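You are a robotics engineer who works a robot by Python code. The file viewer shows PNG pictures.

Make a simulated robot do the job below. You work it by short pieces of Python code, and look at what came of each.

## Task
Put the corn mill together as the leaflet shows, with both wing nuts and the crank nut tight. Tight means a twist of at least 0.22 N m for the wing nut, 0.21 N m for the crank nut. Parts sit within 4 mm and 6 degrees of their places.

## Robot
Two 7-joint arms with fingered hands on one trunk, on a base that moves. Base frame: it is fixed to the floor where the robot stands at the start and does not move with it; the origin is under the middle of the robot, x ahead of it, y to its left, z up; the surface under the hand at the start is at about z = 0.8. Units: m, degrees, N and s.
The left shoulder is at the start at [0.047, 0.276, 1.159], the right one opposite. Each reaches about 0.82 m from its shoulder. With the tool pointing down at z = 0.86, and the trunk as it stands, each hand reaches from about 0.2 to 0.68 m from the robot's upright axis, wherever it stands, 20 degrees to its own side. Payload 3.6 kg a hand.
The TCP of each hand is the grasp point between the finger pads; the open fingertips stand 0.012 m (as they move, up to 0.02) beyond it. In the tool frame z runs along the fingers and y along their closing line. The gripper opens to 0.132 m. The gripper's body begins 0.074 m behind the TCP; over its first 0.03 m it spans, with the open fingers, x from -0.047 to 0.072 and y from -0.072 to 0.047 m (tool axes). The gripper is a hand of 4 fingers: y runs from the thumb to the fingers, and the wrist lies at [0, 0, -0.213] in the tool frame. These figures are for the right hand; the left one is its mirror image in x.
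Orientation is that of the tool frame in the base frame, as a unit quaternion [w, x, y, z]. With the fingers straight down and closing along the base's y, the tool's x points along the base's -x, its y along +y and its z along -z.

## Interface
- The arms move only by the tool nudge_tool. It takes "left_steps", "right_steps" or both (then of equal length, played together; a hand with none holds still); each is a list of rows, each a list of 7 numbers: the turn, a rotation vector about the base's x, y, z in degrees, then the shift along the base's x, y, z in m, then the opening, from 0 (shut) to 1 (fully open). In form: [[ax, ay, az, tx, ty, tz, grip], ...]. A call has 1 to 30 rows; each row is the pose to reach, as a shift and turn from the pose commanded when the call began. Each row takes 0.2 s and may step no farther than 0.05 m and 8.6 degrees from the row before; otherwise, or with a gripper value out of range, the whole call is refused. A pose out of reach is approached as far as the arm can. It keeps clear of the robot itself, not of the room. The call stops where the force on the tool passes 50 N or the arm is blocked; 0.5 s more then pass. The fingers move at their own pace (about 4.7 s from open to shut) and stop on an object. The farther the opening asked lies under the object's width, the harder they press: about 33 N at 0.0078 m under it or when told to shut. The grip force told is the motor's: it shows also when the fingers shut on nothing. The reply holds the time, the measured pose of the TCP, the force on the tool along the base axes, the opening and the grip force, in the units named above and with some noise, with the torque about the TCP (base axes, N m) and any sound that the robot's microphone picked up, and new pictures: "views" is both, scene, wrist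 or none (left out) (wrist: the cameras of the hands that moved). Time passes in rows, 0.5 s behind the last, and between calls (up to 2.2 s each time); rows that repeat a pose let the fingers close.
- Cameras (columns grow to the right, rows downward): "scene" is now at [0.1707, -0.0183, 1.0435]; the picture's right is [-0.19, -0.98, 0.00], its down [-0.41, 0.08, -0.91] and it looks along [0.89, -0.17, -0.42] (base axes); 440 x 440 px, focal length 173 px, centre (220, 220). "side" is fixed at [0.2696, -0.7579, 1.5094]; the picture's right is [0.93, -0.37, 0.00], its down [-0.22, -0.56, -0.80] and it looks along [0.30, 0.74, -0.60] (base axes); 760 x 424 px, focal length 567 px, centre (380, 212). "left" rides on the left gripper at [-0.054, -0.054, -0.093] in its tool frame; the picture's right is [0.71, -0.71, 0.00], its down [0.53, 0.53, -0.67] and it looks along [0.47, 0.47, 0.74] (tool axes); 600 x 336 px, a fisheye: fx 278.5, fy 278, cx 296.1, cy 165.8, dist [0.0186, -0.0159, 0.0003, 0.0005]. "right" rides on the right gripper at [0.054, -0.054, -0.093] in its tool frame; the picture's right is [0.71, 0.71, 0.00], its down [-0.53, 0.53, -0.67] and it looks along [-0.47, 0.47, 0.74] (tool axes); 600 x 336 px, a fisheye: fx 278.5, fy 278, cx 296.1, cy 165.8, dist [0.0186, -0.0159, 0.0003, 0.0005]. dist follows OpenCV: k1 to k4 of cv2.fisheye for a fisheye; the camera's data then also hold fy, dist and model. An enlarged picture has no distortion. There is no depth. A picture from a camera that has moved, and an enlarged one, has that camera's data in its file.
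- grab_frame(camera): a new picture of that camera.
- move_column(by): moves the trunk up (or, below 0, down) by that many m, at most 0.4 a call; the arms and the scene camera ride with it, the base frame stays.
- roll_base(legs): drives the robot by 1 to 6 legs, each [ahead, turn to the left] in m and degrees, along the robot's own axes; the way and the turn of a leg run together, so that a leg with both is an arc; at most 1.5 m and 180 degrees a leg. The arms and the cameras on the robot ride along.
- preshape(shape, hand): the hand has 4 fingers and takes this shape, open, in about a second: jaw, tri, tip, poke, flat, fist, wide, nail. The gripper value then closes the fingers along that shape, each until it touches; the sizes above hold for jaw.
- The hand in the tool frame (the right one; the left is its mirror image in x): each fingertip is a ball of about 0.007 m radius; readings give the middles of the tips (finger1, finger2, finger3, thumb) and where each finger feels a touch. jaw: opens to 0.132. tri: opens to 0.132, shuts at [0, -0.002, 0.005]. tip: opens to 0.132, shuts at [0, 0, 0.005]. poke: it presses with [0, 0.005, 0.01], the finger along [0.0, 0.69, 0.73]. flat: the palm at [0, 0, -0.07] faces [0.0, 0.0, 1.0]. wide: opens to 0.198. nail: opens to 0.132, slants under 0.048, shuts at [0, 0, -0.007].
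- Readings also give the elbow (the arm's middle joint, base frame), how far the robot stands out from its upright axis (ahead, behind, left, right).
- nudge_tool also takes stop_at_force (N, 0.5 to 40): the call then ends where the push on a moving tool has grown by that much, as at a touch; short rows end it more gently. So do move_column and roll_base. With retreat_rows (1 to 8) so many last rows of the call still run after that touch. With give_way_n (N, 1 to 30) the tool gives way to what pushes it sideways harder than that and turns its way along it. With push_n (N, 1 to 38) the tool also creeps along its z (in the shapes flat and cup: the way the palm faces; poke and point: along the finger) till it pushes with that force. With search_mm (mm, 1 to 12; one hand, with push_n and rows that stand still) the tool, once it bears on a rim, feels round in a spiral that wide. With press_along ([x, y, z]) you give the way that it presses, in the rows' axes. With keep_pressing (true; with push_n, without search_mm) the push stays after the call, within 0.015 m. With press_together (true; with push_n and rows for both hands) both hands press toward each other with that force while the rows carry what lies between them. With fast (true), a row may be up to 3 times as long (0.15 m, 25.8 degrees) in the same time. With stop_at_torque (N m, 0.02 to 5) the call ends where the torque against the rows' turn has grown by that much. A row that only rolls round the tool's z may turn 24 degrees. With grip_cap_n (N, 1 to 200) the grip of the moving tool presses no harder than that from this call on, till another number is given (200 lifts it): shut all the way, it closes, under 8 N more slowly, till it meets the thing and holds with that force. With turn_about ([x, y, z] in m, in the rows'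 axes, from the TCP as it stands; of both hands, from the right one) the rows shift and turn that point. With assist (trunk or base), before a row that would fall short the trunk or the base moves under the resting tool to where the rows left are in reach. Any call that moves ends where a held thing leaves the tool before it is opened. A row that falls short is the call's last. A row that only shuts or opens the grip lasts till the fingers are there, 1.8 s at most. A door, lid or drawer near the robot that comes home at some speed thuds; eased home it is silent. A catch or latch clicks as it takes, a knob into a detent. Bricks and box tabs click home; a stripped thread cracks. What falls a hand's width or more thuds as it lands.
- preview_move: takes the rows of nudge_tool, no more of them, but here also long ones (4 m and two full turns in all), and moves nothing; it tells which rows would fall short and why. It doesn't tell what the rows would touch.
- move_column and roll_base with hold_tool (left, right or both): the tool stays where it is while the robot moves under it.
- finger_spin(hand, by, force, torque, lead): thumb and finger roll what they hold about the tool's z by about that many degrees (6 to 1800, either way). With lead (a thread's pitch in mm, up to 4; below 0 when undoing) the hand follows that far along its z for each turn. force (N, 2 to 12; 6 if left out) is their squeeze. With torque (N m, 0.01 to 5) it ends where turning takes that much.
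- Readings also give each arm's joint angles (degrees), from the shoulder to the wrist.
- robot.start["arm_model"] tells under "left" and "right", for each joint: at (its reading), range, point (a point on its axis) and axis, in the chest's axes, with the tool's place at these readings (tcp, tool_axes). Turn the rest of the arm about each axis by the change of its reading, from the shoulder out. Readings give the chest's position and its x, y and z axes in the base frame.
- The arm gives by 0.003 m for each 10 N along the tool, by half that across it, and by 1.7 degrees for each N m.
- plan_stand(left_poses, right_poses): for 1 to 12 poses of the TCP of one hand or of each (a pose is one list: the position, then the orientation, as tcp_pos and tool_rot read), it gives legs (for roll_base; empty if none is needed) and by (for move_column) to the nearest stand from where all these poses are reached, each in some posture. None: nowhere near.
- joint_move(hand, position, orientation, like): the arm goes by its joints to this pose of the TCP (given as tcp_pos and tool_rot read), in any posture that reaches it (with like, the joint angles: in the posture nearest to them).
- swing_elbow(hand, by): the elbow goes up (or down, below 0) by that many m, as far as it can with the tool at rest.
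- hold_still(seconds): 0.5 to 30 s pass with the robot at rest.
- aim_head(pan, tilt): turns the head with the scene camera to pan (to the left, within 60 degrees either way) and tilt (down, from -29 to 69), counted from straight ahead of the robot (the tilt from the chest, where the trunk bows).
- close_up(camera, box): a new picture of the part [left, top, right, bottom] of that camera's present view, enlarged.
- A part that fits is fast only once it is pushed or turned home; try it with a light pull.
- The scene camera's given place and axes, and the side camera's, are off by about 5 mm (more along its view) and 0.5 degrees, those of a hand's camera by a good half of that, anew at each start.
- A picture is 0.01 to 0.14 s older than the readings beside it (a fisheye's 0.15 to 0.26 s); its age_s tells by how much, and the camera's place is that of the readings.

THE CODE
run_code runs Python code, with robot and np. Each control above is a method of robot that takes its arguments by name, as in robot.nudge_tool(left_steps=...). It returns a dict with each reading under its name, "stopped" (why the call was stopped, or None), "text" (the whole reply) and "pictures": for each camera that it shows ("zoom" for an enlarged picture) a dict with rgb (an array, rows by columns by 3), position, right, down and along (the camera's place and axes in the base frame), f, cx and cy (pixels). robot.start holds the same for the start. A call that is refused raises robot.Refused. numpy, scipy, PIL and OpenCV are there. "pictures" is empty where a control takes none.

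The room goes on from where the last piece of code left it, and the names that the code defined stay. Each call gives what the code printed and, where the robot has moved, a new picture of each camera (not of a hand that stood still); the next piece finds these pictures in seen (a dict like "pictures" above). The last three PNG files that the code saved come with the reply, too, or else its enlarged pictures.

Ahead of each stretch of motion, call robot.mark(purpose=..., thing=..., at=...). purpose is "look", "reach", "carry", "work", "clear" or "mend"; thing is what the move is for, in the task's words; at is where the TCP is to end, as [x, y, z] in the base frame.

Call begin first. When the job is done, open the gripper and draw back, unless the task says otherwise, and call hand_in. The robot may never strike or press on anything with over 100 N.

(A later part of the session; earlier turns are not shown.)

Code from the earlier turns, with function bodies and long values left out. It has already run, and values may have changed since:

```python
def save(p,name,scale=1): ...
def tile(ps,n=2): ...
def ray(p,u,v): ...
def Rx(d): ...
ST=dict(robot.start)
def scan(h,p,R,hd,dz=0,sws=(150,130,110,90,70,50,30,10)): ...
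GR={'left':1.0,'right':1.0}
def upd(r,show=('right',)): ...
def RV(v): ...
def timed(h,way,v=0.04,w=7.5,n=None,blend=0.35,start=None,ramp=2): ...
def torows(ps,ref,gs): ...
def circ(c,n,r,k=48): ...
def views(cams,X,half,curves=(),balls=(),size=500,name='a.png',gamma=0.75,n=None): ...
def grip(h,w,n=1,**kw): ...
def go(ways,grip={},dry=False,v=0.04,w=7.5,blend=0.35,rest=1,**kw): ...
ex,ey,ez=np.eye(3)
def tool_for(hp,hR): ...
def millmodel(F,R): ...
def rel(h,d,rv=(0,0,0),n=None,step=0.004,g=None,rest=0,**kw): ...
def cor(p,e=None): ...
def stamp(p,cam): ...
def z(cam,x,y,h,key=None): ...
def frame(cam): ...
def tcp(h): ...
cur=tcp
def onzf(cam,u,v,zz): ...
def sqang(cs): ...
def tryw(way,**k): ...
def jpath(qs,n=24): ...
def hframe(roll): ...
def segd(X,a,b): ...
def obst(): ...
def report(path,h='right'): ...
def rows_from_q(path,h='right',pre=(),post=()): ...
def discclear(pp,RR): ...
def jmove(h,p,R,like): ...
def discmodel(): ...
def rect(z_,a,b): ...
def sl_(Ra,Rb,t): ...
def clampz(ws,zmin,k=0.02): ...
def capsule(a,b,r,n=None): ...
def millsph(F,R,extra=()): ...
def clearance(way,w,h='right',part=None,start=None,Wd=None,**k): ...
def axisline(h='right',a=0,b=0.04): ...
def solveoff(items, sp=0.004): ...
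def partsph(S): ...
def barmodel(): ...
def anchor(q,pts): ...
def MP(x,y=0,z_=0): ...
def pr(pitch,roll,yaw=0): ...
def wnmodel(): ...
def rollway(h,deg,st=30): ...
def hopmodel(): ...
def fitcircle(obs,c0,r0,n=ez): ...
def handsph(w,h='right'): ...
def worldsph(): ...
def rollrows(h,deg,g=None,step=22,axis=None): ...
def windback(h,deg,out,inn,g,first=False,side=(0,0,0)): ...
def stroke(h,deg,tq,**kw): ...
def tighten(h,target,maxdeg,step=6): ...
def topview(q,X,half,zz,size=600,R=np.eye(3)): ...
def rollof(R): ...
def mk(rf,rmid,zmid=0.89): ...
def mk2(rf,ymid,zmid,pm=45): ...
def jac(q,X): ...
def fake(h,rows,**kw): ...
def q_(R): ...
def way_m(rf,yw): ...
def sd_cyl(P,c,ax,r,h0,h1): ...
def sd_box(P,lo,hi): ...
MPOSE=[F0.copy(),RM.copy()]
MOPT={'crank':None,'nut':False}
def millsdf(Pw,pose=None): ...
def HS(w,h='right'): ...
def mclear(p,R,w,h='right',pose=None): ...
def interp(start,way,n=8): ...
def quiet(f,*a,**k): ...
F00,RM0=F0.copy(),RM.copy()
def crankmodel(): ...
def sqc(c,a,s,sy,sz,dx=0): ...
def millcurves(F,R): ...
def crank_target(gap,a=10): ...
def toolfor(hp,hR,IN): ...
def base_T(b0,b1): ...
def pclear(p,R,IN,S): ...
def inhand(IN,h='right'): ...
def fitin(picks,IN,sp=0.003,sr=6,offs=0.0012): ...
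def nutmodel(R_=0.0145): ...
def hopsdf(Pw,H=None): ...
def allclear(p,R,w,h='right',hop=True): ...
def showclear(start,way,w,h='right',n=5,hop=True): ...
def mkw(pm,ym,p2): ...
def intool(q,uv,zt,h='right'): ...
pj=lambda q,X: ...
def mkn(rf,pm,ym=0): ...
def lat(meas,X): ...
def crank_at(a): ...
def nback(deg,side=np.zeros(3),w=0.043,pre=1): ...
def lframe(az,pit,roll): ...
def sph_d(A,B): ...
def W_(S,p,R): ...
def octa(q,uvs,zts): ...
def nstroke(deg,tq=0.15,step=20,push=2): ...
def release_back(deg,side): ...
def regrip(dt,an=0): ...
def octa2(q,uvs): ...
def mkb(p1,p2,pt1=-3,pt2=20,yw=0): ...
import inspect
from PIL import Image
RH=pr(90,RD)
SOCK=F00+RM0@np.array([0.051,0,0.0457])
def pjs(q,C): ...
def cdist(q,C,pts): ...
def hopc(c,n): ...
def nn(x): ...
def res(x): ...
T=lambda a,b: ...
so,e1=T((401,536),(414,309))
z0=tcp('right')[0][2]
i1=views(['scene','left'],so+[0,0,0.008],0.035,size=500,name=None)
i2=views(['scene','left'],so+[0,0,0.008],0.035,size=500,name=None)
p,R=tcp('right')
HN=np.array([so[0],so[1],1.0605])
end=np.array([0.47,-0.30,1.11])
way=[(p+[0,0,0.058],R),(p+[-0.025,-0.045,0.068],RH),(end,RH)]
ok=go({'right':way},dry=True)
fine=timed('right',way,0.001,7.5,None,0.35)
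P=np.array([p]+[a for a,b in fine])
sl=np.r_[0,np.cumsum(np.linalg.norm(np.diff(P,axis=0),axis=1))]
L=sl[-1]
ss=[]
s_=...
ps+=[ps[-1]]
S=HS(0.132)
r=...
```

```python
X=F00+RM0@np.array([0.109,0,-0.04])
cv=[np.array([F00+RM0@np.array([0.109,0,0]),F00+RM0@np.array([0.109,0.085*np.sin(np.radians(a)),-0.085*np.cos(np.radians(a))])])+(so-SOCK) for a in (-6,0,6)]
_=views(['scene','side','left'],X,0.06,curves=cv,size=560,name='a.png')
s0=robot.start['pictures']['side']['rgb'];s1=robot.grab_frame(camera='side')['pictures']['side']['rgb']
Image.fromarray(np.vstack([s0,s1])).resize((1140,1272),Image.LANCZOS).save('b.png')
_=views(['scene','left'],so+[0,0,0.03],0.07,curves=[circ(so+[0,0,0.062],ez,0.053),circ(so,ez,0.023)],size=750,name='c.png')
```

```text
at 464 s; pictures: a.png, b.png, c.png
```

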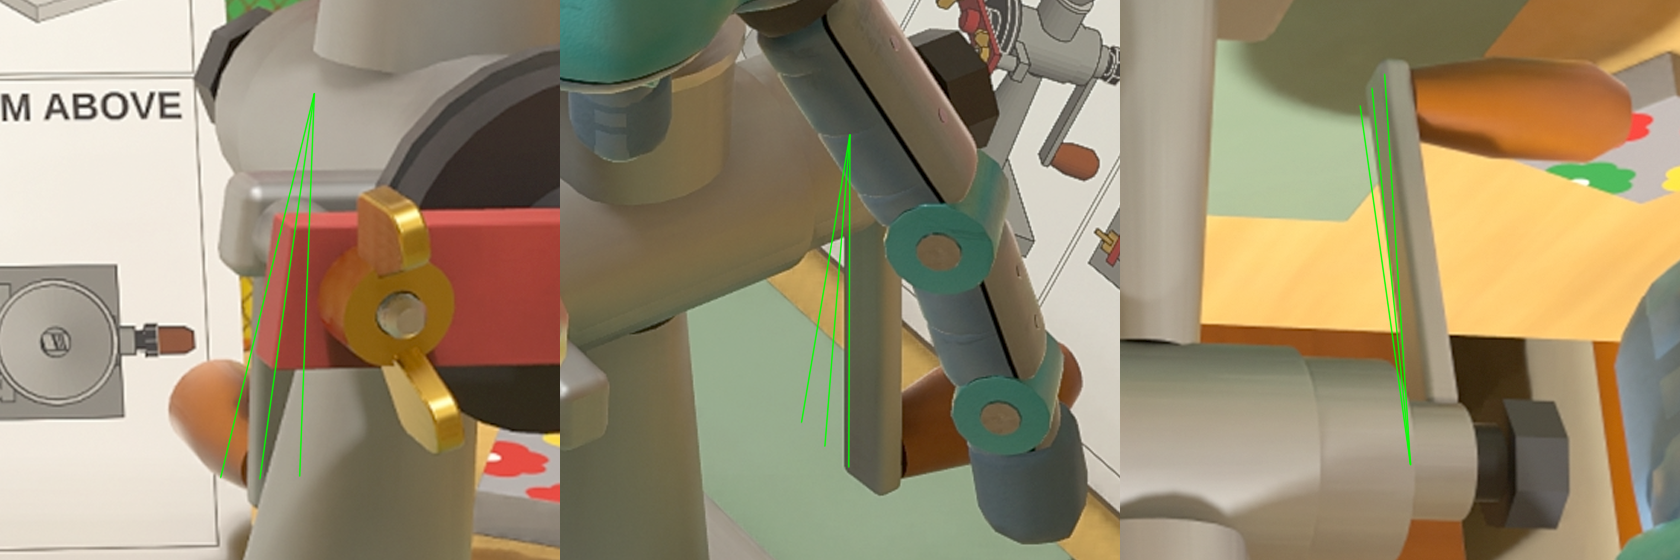

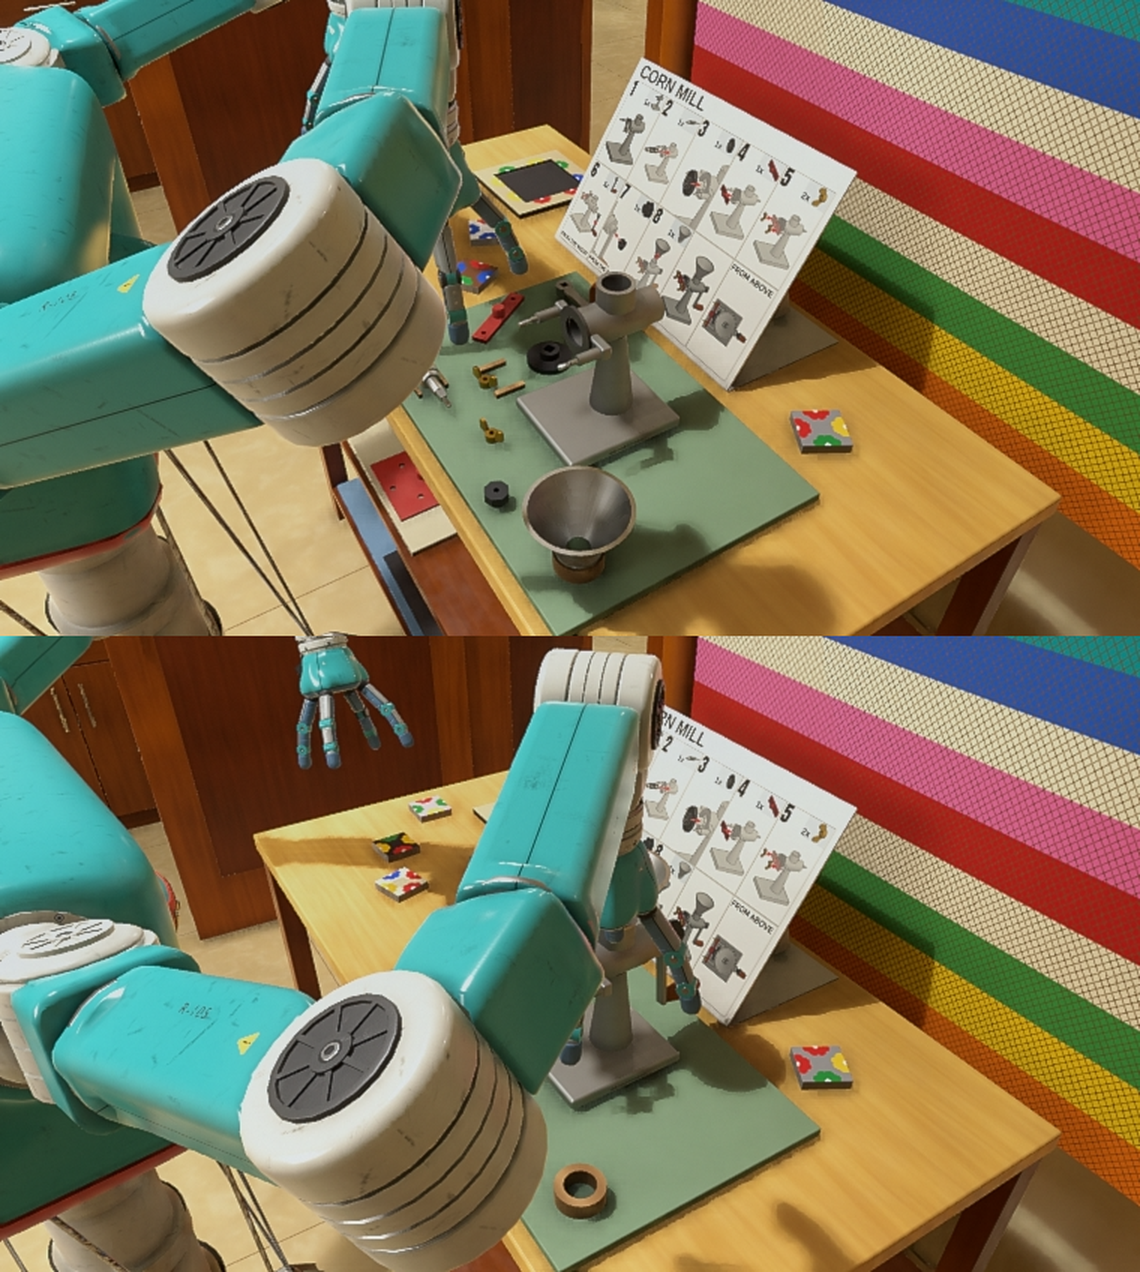

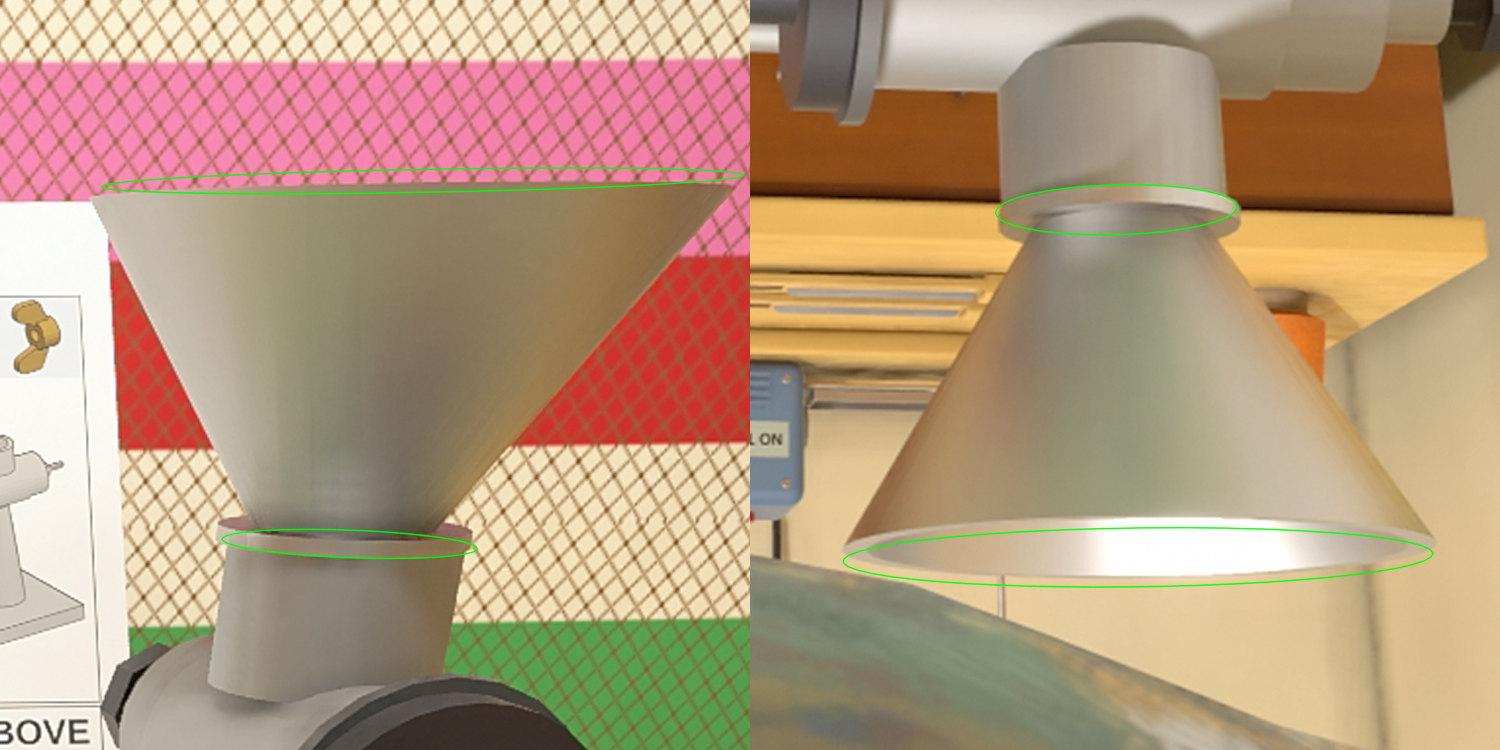

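```python
FN=F00+(so-SOCK)
def crankcurves(a,F=None,x0=0.1085,x1=0.115,hw=0.0065,L=0.086):
    F=FN if F is None else F
    Rm=RM0@Rx(a);c=[]
    for x in (x0,x1):
        c.append(np.array([F+Rm@np.array(v) for v in ((x,hw,-0.012),(x,hw,-L),(x,-hw,-L),(x,-hw,-0.012))]))
    c.append(circ(F+Rm@np.array([0.1335,0,0]),RM0[:,0],0.0145,8))
    return c
print(Rx(-6)@np.array([0,0,-1]))
X=FN+RM0@np.array([0.12,0,-0.042])
i1=views(['scene','side','left'],X,0.058,curves=crankcurves(-6.5),size=620,name=None)
i2=views(['scene','side','left'],X,0.058,curves=crankcurves(0),size=620,name=None)
save(tile(i1+i2,3),'a.png')
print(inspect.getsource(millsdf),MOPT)
```

```text
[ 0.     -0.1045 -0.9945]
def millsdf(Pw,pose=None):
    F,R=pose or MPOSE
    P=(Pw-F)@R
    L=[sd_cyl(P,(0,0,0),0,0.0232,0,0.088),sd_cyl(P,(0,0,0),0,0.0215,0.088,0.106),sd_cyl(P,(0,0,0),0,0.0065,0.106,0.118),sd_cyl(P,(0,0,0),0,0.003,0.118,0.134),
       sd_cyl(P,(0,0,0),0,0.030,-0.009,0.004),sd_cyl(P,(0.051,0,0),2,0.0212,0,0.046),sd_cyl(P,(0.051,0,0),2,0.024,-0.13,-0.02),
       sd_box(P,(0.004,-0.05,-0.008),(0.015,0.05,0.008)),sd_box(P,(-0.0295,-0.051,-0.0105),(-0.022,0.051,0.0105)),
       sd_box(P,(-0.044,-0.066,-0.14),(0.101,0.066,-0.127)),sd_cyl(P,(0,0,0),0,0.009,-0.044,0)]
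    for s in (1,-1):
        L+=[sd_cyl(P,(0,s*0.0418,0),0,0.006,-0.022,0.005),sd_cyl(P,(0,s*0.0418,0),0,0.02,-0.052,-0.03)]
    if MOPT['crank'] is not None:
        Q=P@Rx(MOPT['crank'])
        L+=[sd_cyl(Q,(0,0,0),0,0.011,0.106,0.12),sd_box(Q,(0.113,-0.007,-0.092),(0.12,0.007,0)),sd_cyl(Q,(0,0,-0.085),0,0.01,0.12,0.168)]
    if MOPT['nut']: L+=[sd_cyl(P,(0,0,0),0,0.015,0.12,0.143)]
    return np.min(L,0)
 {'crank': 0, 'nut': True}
at 464 s; pictures: a.png
```

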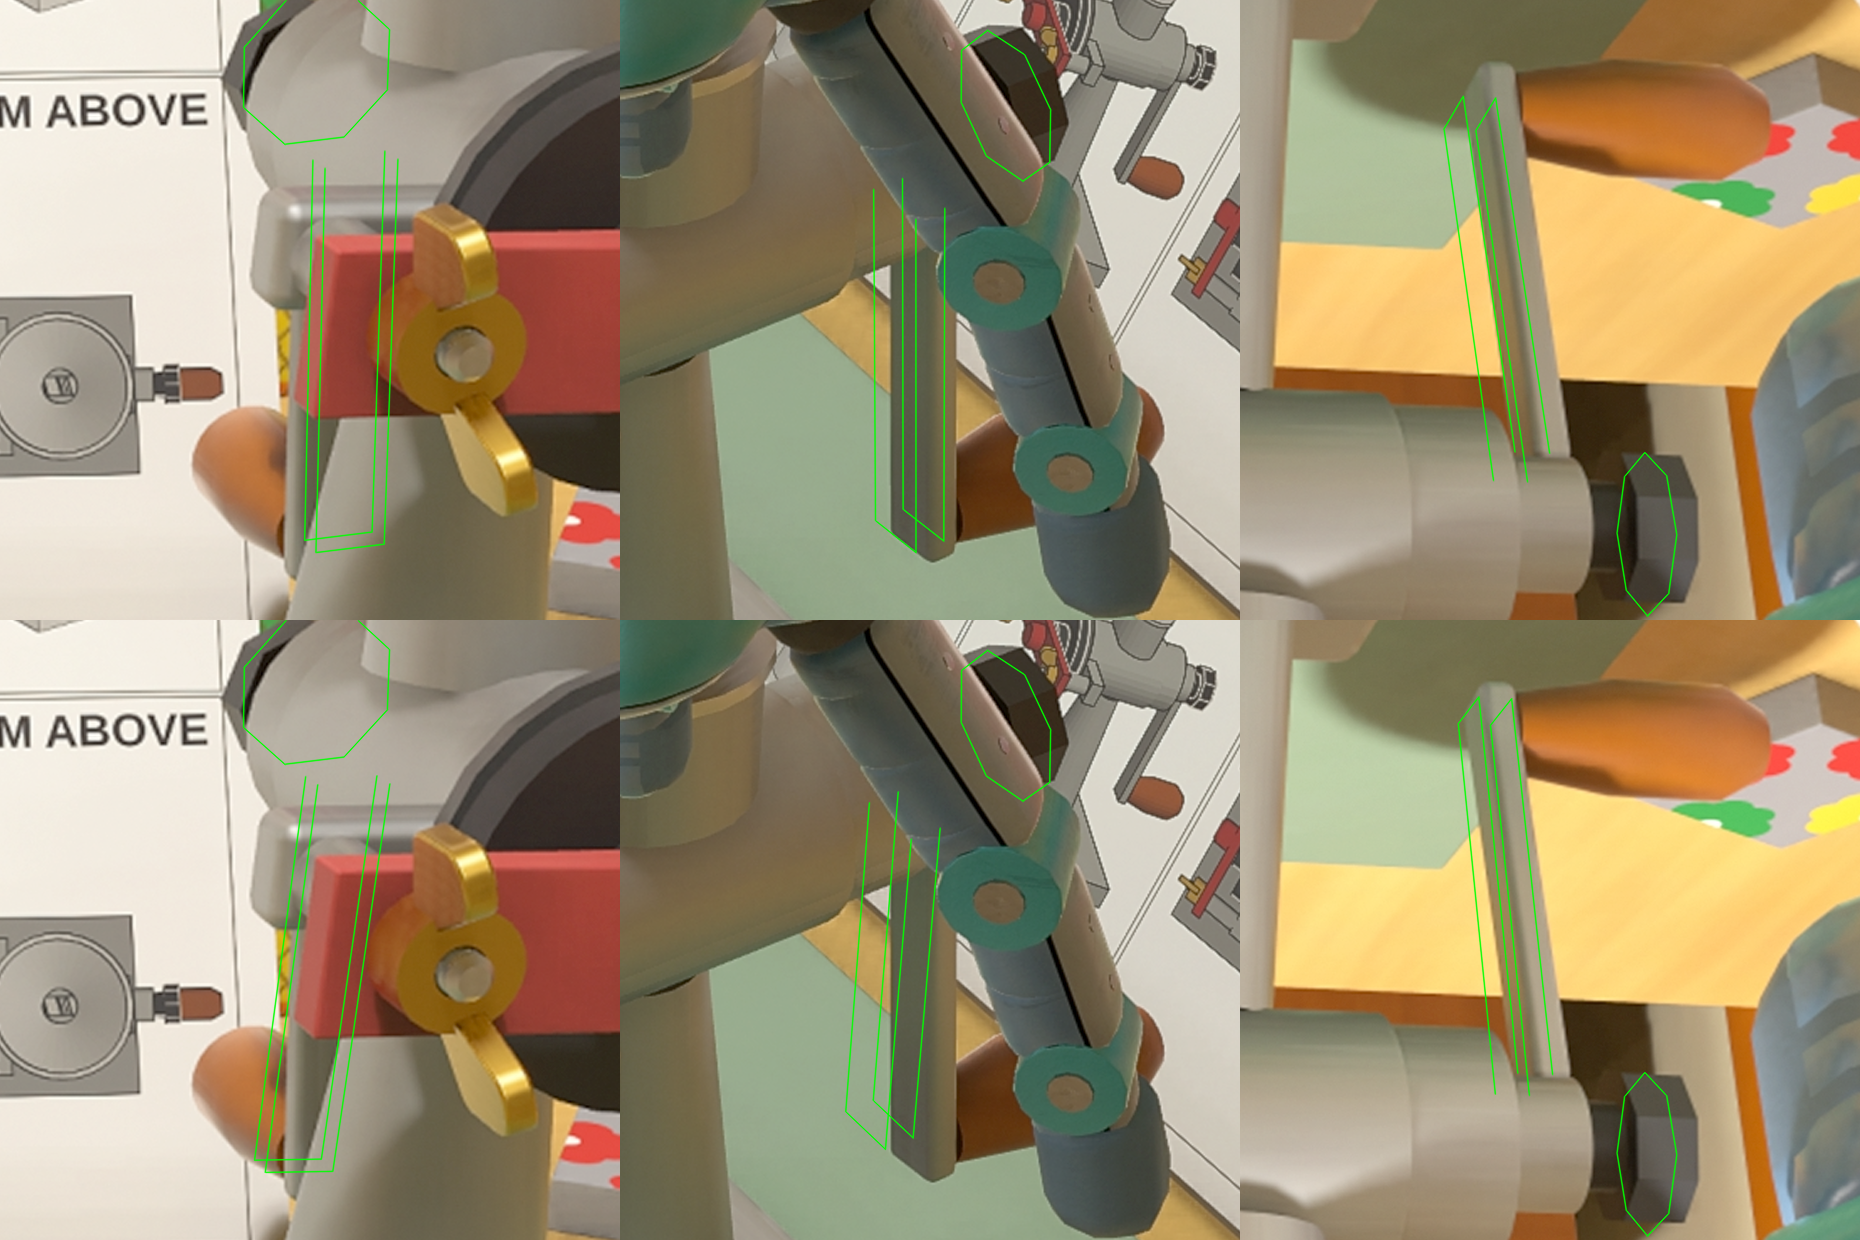

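```python
MOPT['crank']=-6.3; MPOSE[:]=[FN,RM0]
zt=RM0@np.array([0.28,0.70,-0.66]);zt/=np.linalg.norm(zt)
p,R=tcp('right');axr=np.cross(RH[:,2],zt);ang=np.degrees(np.arccos(RH[:,2]@zt));RP=RV(axr/np.linalg.norm(axr)*ang)@RH;print(ang,RP[:,2],zt)
hy=RM0[:,1];hcen=FN+RM0@Rx(-6.3)@np.array([0.145,0,-0.085])
S=HS(0.0)
best=None
for dz in (0.0,0.003,0.006):
    for dy in np.arange(0.04,0.005,-0.0005):
        pp=hcen-hy*dy+ez*dz
        if allclear(pp,RP,0.0,hop=False)[0]<0.001: print(dz,dy);break
pc=hcen-hy*0.026+ez*0.002
preP=pc-hy*0.007
mid=preP-zt*0.07-hy*0.03
way=[(mid+[-0.04,-0.05,0.06],RV(axr/np.linalg.norm(axr)*ang*0.75)@RH),(mid,RP),(preP,RP)]
ok=go({'right':way},dry=True)
ps=timed('right',way,0.019,7.5,None,0.35)
def clr(a,b,w_):
    S=HS(w_);Pw=a+S[:,:3]@b.T;return int(1000*(millsdf(Pw)-S[:,3]).min()),int(1000*(hopsdf(Pw,HN)-S[:,3]).min()),int(1000*(((Pw-FN)@RM0)[:,0]+S[:,3]).max())
print(len(ps),[clr(a,b,max(0,0.132-0.0056*k)) for k,(a,b) in enumerate(ps)])
print('end',clr(pc+hy*0.0093,RP,0),'wrist',preP-zt*0.213, 'cam',RM0.T@(pc+hy*0.0093+RP@np.array([0.054,-0.054,-0.093])-FN))
MOPT['crank']=None;print('end without crank',clr(pc+hy*0.0093,RP,0));MOPT['crank']=-6.3
scan('right',preP,RP,0)
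q=robot.grab_frame(camera='side')['pictures']['side'];o,d=ray(q,487,259);print('leaflet corner',RM0.T@(o+d*(0.805-o[2])/d[2]-FN))
```

```text
48.83320931394247 [ 0.1654  0.734  -0.6587] [ 0.1654  0.734  -0.6587]
0.0 0.02699999999999999
0.003 0.02649999999999999
0.006 0.025499999999999988
12 rows: every row is in reach
24 [(147, 113, -32), (143, 108, -24), (137, 99, -11), (132, 92, 1), (122, 87, 14), (112, 82, 27), (104, 79, 40), (97, 77, 53), (92, 78, 66), (89, 80, 80), (88, 85, 93), (84, 90, 105), (82, 86, 118), (79, 82, 129), (76, 77, 140), (77, 73, 149), (76, 69, 157), (68, 63, 163), (60, 56, 168), (51, 49, 171), (36, 43, 174), (20, 39, 176), (10, 38, 178), (6, 36, 178)]
end (-8, 25, 177) wrist [ 0.6505 -0.2716  1.0107] cam [ 0.11   -0.0371  0.0321]
end without crank (16, 25, 177)
   150 [  94.   54. -138.   67. -147.  -40.   -0.] OK [ 0.44 -0.34  1.2 ]
   130 [  84.   61. -114.   67. -178.  -36.   18.] -- [ 0.43 -0.38  1.17]
   110 [ 70.  63. -87.  67. 151. -39.  37.] OK [ 0.42 -0.4   1.12]
   90 [ 56.  60. -60.  67. 125. -47.  50.] OK [ 0.41 -0.41  1.07]
   70 [ 46.  53. -37.  66. 105. -57.  56.] OK [ 0.39 -0.4   1.03]
   50 [ 41.  43. -17.  66.  88. -69.  57.] OK [ 0.38 -0.38  0.99]
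   30 [ 40.  33.   0.  66.  72. -80.  55.] OK [ 0.37 -0.34  0.96]
   10 [ 41.  23.  17.  66.  56. -90.  50.] OK [ 0.37 -0.3   0.94]
leaflet corner [ 0.2076 -0.0376 -0.1479]
at 464 s; pictures: scene, side
```

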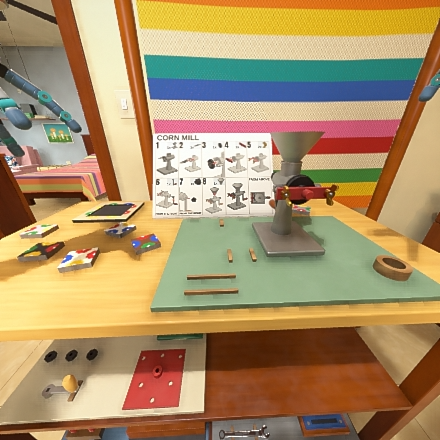

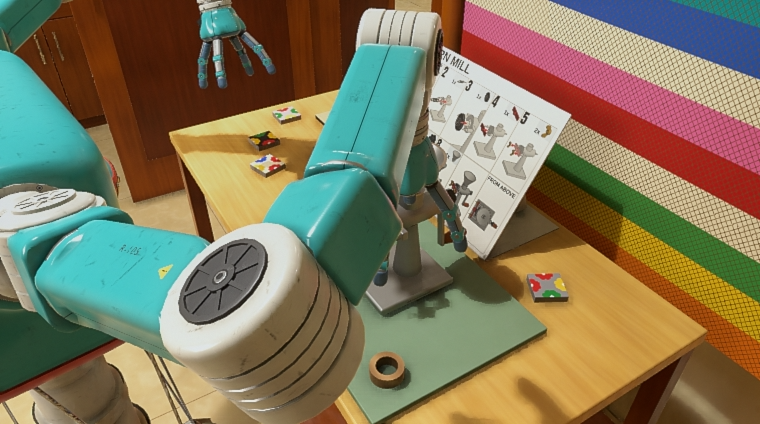

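```python
zt=RM0@np.array([0.30,0.80,-0.52]);zt/=np.linalg.norm(zt)
axr=np.cross(RH[:,2],zt);ang=np.degrees(np.arccos(RH[:,2]@zt));RP=RV(axr/np.linalg.norm(axr)*ang)@RH
pc=hcen-hy*0.026+ez*0.000
preP=pc-hy*0.010
mid=preP-zt*0.07-hy*0.015+ez*0.01
way=[(mid+[-0.04,-0.05,0.065],RV(axr/np.linalg.norm(axr)*ang*0.75)@RH),(mid,RP),(preP,RP)]
ok=go({'right':way},dry=True)
fine=timed('right',way,0.001,7.5,None,0.35)
p,R=tcp('right');P=np.array([p]+[a for a,b in fine]);sl=np.r_[0,np.cumsum(np.linalg.norm(np.diff(P,axis=0),axis=1))];L=sl[-1]
ss=[];s_=0
while s_<L-1e-4:
    st=min(0.01+0.5*s_,0.02,0.004+0.3*(L-s_)); s_=min(L,s_+st); ss.append(s_)
ps=[fine[min(len(fine)-1,max(0,np.searchsorted(sl,s_)-1))] for s_ in ss];ps[-1]=fine[-1];ps+=[ps[-1]]
cl=[clr(a,b,max(0,0.132-0.0052*k)) for k,(a,b) in enumerate(ps)];print(len(ps),cl)
MOPT['crank']=None;print('end without crank',clr(pc+hy*0.0093,RP,0),allclear(pc,RP,0,hop=False));MOPT['crank']=-6.3
if ok and len(ps)<=30 and min(c[0] for c in cl)>=6 and min(c[1] for c in cl)>30:
    robot.mark(purpose='reach',thing='crank',at=[float(x) for x in pc])
    r=robot.nudge_tool(right_steps=torows(ps,cur('right'),[0.0]*len(ps)));GR['right']=0.0;upd(r,('right',));print(ST['right_fingertips'])
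    cc=lambda a:crankcurves(a,x0=0.113,x1=0.12,hw=0.007,L=0.092)[:2]
    _=views(['scene','side','left','right'],FN+RM0@np.array([0.13,-0.01,-0.06]),0.06,curves=cc(-6.3),size=650,name='a.png')
```

```text
13 rows: every row is in reach
24 [(145, 109, -28), (140, 102, -18), (135, 93, -3), (127, 86, 10), (114, 80, 25), (104, 76, 40), (97, 75, 55), (89, 75, 70), (85, 78, 84), (83, 82, 99), (77, 86, 113), (74, 89, 126), (72, 86, 138), (69, 81, 147), (70, 78, 156), (64, 77, 164), (55, 74, 171), (44, 66, 175), (29, 61, 178), (18, 58, 180), (11, 56, 181), (5, 52, 182), (5, 52, 181), (7, 52, 180)]
end without crank (18, 36, 178) (np.float64(0.019364539637958467), 1, np.float64(0.028374577386833688))
at 464 s; pictures: scene, side
```

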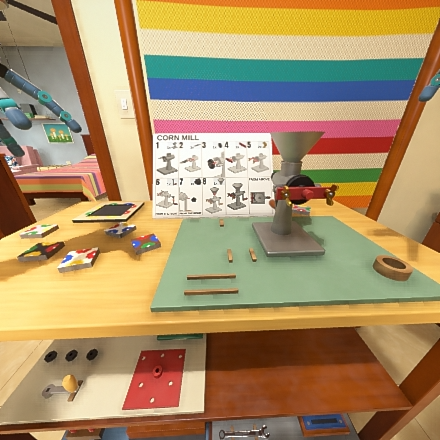

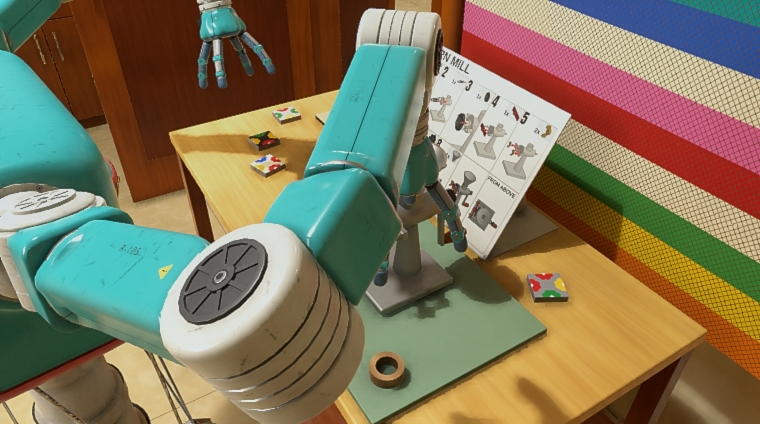

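```python
n_=len(ps);ps=[(a-hy*0.004*min(1,(k+1)/15),b) for k,(a,b) in enumerate(ps)];ps+=[ps[-1]]
cl=[clr(a,b,max(0,0.132-0.0052*k)) for k,(a,b) in enumerate(ps)];print(min(c[0] for c in cl),min(c[1] for c in cl))
robot.mark(purpose='reach',thing='crank',at=[float(x) for x in pc])
r=robot.nudge_tool(right_steps=torows(ps,cur('right'),[0.0]*len(ps)));GR['right']=0.0;upd(r,('right',));print(ST['right_fingertips'])
cc=lambda a:crankcurves(a,x0=0.113,x1=0.12,hw=0.007,L=0.092)[:2]
hcv=lambda a:[circ(FN+RM0@Rx(a)@np.array([x_,0,-0.085]),RM0[:,0],r_) for x_,r_ in ((0.12,0.008),(0.145,0.0105),(0.168,0.006))]
_=views(['scene','side','left','right'],FN+RM0@np.array([0.13,-0.01,-0.06]),0.06,curves=cc(-6.3)+hcv(-6.3),size=650,name='a.png')
```

```text
9 55
t 469.4 stopped: None | left_mean force: [0.33, 0.29, 0.06] / right_mean force: [-0.21, -0.02, -0.3] / right joints allow a turn about the tool's z of: [150.0, -210.0] / stops so far: 1
  right [ 0.6885 -0.1205  0.8717] z [ 0.167  0.838 -0.519] x [0.499 0.383 0.778] F [-0.6, 0.5, 1.0] T [-0.02, 0.01, 0.0] w 0.0002 g 2.8 q [50.7, 57.6, -53.9, 61.1, 137.0, -49.0, 35.1]
[[0.0072, -0.0001, 0.0072], [-0.0005, 0.0069, 0.0067], [-0.0079, -0.0004, 0.007], [0.0001, -0.0073, 0.0061]]
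at 469 s; pictures: scene, right, side, a.png
```

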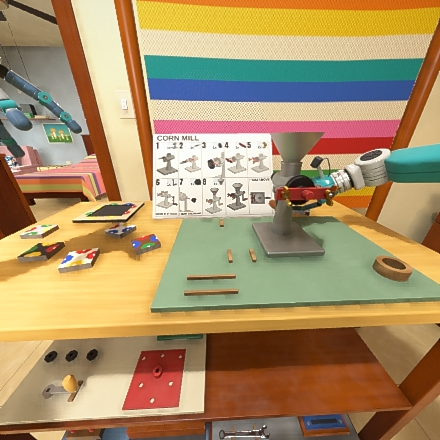

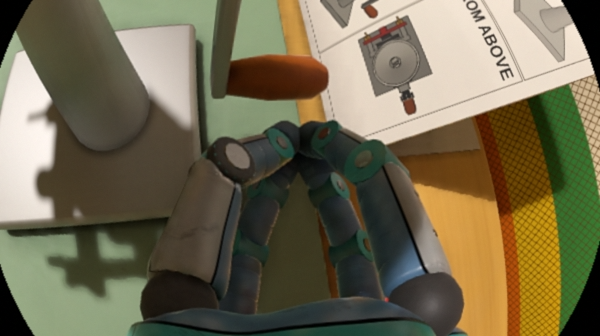

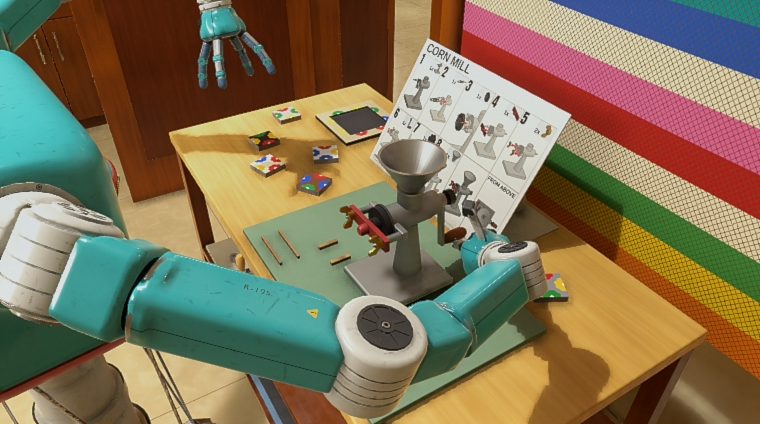

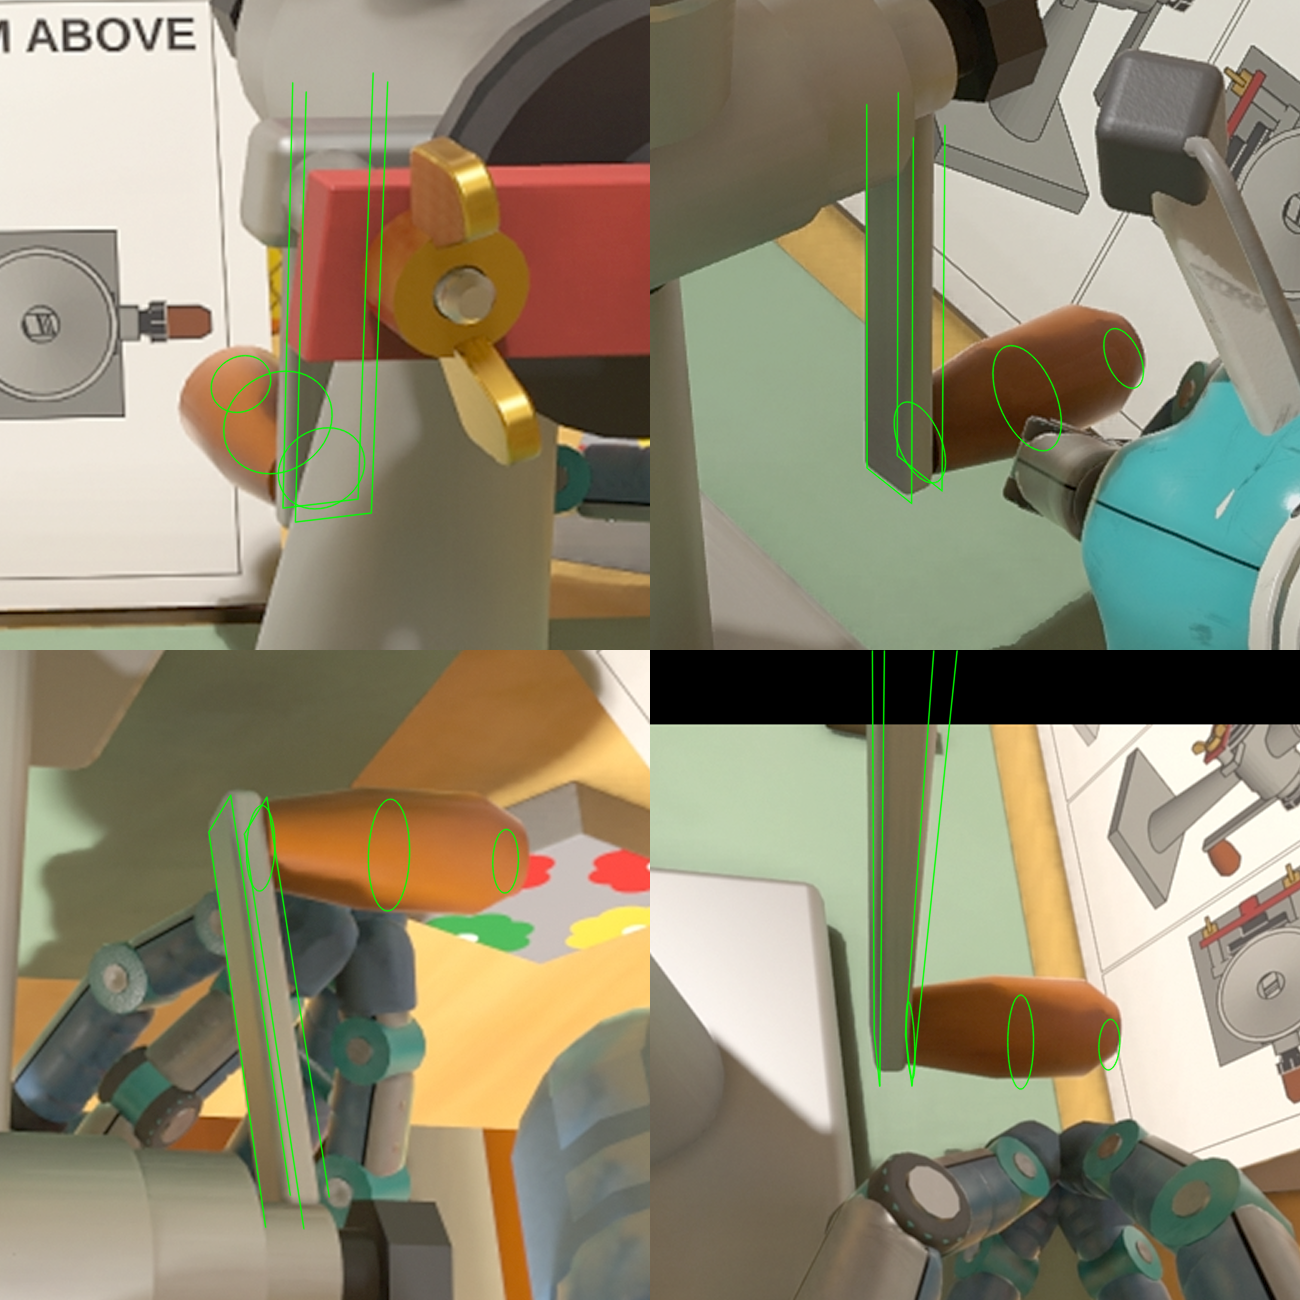

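```python
d=hy*0.0215-ez*0.002
robot.mark(purpose='work',thing='crank',at=[float(x) for x in tcp('right')[0]+d])
r=rel('right',d,step=0.0027,rest=2,stop_at_force=5)
_=views(['scene','side','left','right'],FN+RM0@np.array([0.13,-0.01,-0.06]),0.06,curves=cc(0),size=650,name='a.png')
```

```text
t 471.7 stopped: None | left_mean force: [0.04, -0.08, 0.25] / right_mean force: [0.0, -0.35, 0.13] / right joints allow a turn about the tool's z of: [150.0, -220.0] / stops so far: 1
  right [ 0.6845 -0.0997  0.8664] z [ 0.166  0.839 -0.519] x [0.497 0.383 0.779] F [-0.5, -0.5, -0.3] T [0.03, -0.02, 0.01] w 0.0002 g 3.0 q [51.1, 56.4, -54.8, 63.1, 135.4, -46.3, 37.4]
at 472 s; pictures: scene, right, side, a.png
```

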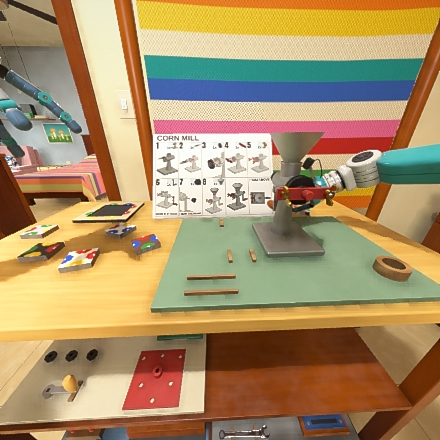

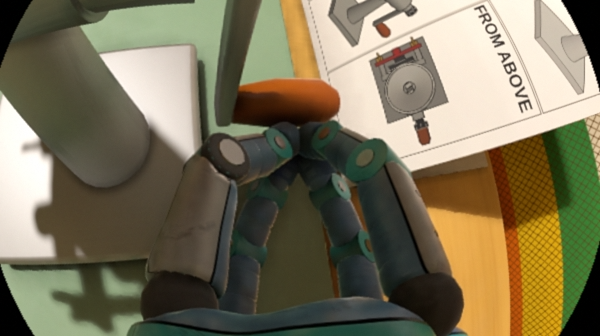

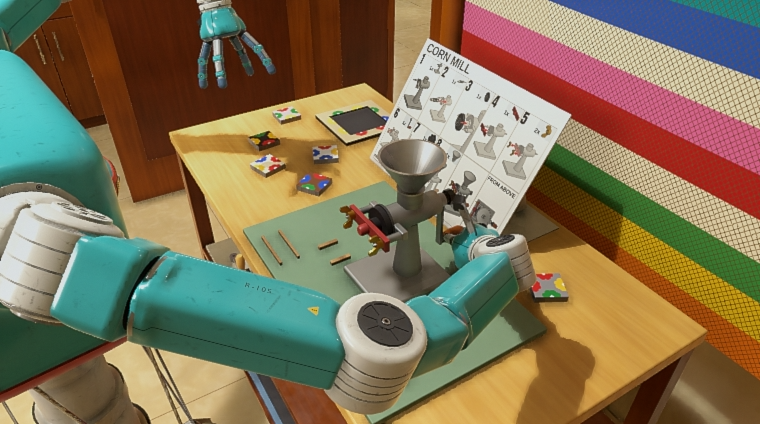

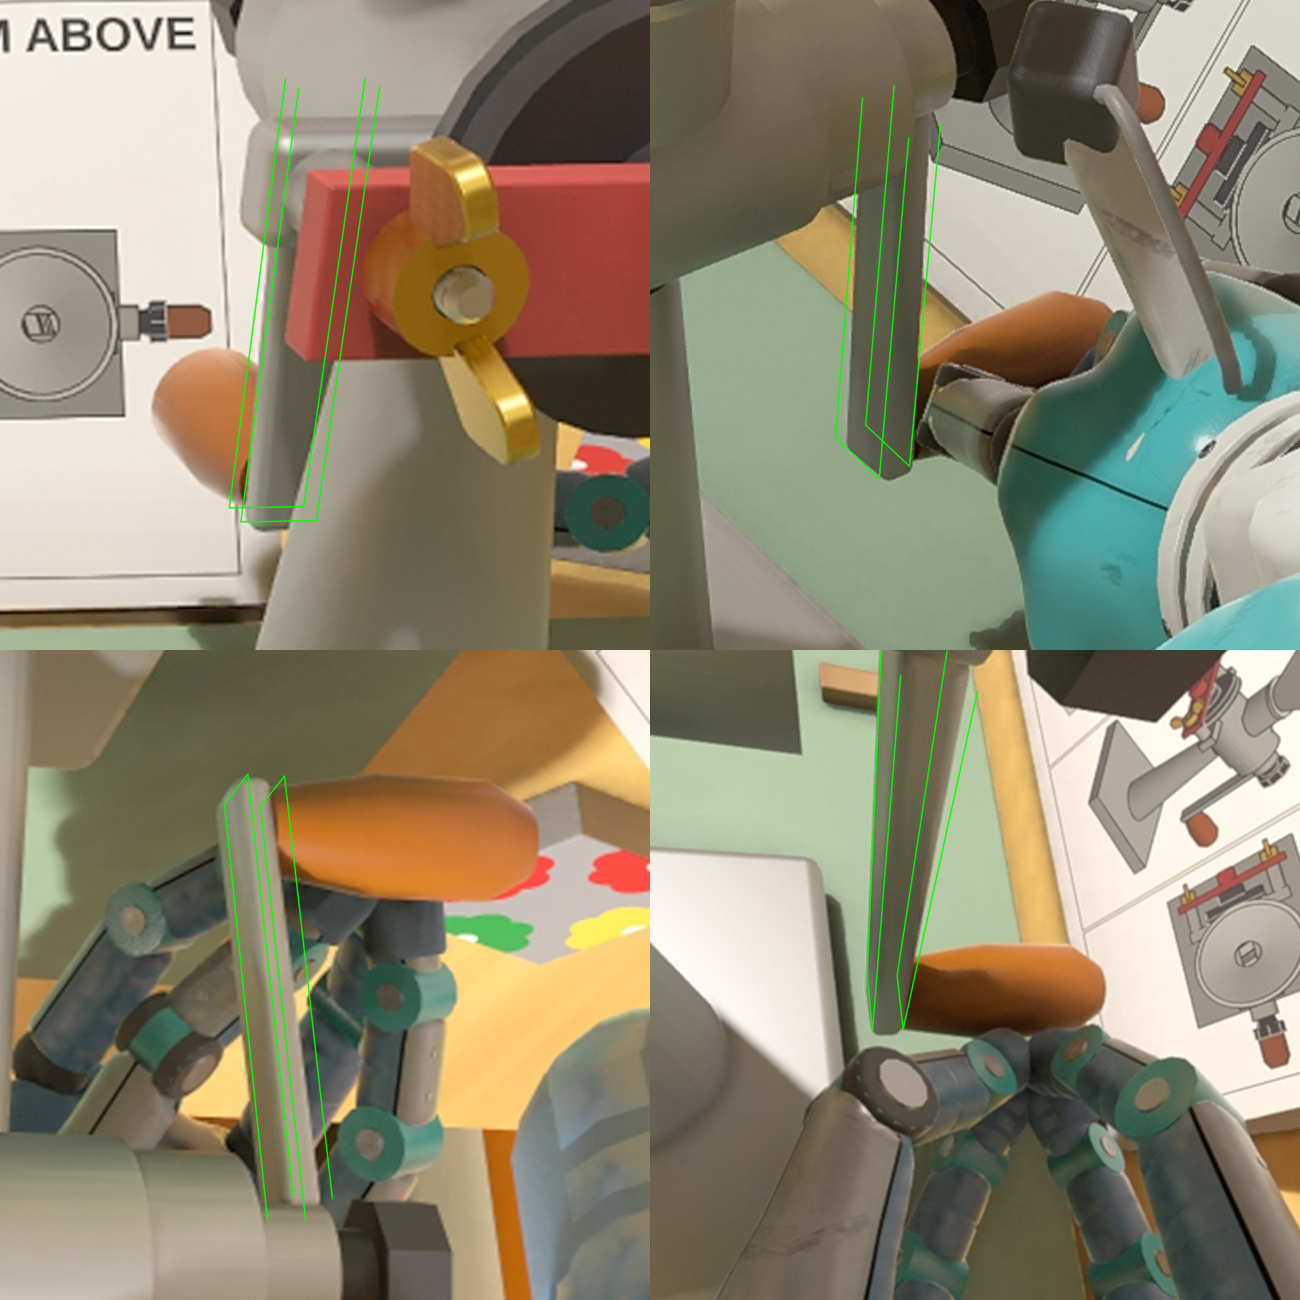

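```python
robot.mark(purpose='work',thing='crank',at=[float(x) for x in tcp('right')[0]+hy*0.003])
r=rel('right',hy*0.003,n=2,rest=0,stop_at_force=5)
p,R=tcp('right');MOPT['crank']=0
e1_=p-zt*0.06-hy*0.02;end=p-zt*0.10-hy*0.13+np.array([-0.13,0,0.07])
Rend=RV(axr/np.linalg.norm(axr)*ang*0.45)@RH
way=[(e1_,R),(end,Rend)]
ok=go({'right':way},dry=True)
ps=timed('right',way,0.02,7.5,None,0.35);ps+=[ps[-1]]*2
gs=[0.0 if k<2 else 1.0 for k in range(len(ps))]
cl=[clr(a,b,min(0.132,max(0,0.0065*(k-1)))) for k,(a,b) in enumerate(ps)];print(end,len(ps),cl)
if ok and min(c[1] for c in cl)>30 and min(c[0] for c in cl)>5 and max(c[2] for c in cl)<200:
    robot.mark(purpose='clear',thing='crank',at=[float(x) for x in end])
    r=robot.nudge_tool(right_steps=torows(ps,cur('right'),gs));GR['right']=1.0;upd(r,('right',))
    _=views(['scene','side','left'],FN+RM0@np.array([0.13,-0.01,-0.045]),0.065,curves=cc(0),size=560,name='a.png')
    _=views(['scene','side','left'],SOCK+[-0.005,0,-0.05],0.15,size=620,name='b.png')
```

```text
t 472.6 stopped: None | right joints allow a turn about the tool's z of: [150.0, -220.0] / stops so far: 1
  right [ 0.6851 -0.0967  0.8672] z [ 0.168  0.839 -0.518] x [0.497 0.382 0.779] F [-0.1, 0.5, -0.9] T [0.03, 0.01, 0.05] w 0.0009 g 3.3 q [51.4, 56.1, -54.9, 63.1, 135.1, -46.1, 37.8]
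10 rows: every row is in reach
[ 0.5587 -0.3088  0.9892] 19 [(3, 39, 179), (15, 47, 176), (32, 53, 172), (42, 60, 169), (53, 62, 162), (60, 65, 153), (61, 68, 142), (62, 72, 132), (62, 76, 120), (66, 82, 109), (74, 89, 97), (79, 97, 85), (85, 106, 73), (92, 113, 62), (102, 118, 51), (108, 122, 44), (110, 123, 41), (108, 121, 43), (107, 119, 44)]
at 473 s; pictures: scene, side
```

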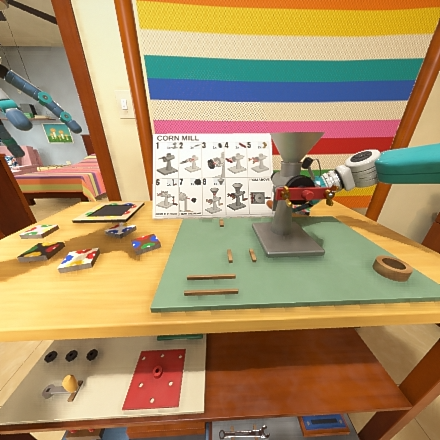

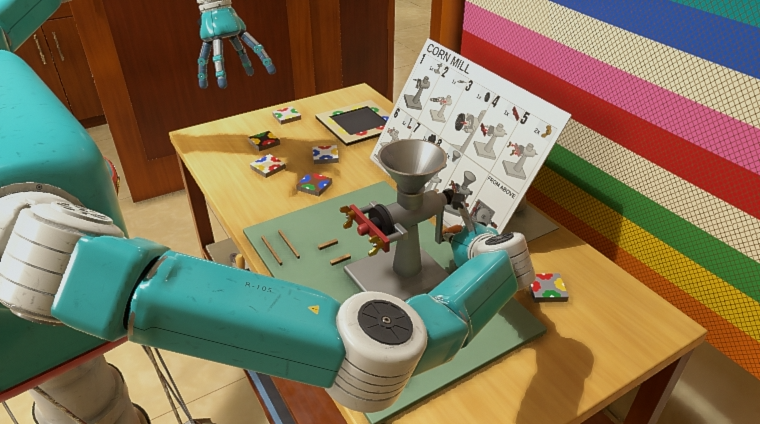

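```python
robot.mark(purpose='clear',thing='crank',at=[float(x) for x in end])
r=robot.nudge_tool(right_steps=torows(ps,cur('right'),gs));GR['right']=1.0;upd(r,('right',))
_=views(['scene','side','left'],FN+RM0@np.array([0.13,-0.01,-0.045]),0.065,curves=cc(0),size=560,name='a.png')
_=views(['scene','side','left'],SOCK+[-0.005,0,-0.05],0.15,size=620,name='b.png')
i1=views(['side'],FN+RM0@np.array([-0.02,0,0]),0.06,size=600,name=None);i2=views(['side'],FN+RM0@np.array([0.115,0,0]),0.04,size=600,name=None);i3=views(['side'],so,0.04,size=600,name=None);save(tile(i1+i2+i3,3),'c.png')
```

```text
t 476.5 stopped: None | left_mean force: [-0.06, -0.37, 0.15] / right_mean force: [-0.22, 0.31, 0.07] / right joints allow a turn about the tool's z of: [110.0, -240.0] / stops so far: 1
  right [ 0.5573 -0.3078  0.9887] z [ 0.095  0.442 -0.892] x [0.568 0.712 0.413] F [-0.6, 0.5, 0.0] T [-0.02, 0.01, 0.01] w 0.1322 g 0.1 q [54.4, 101.5, -57.2, 100.7, 123.3, -63.7, 62.6]
at 477 s; pictures: scene, right, side, a.png, b.png, c.png
```

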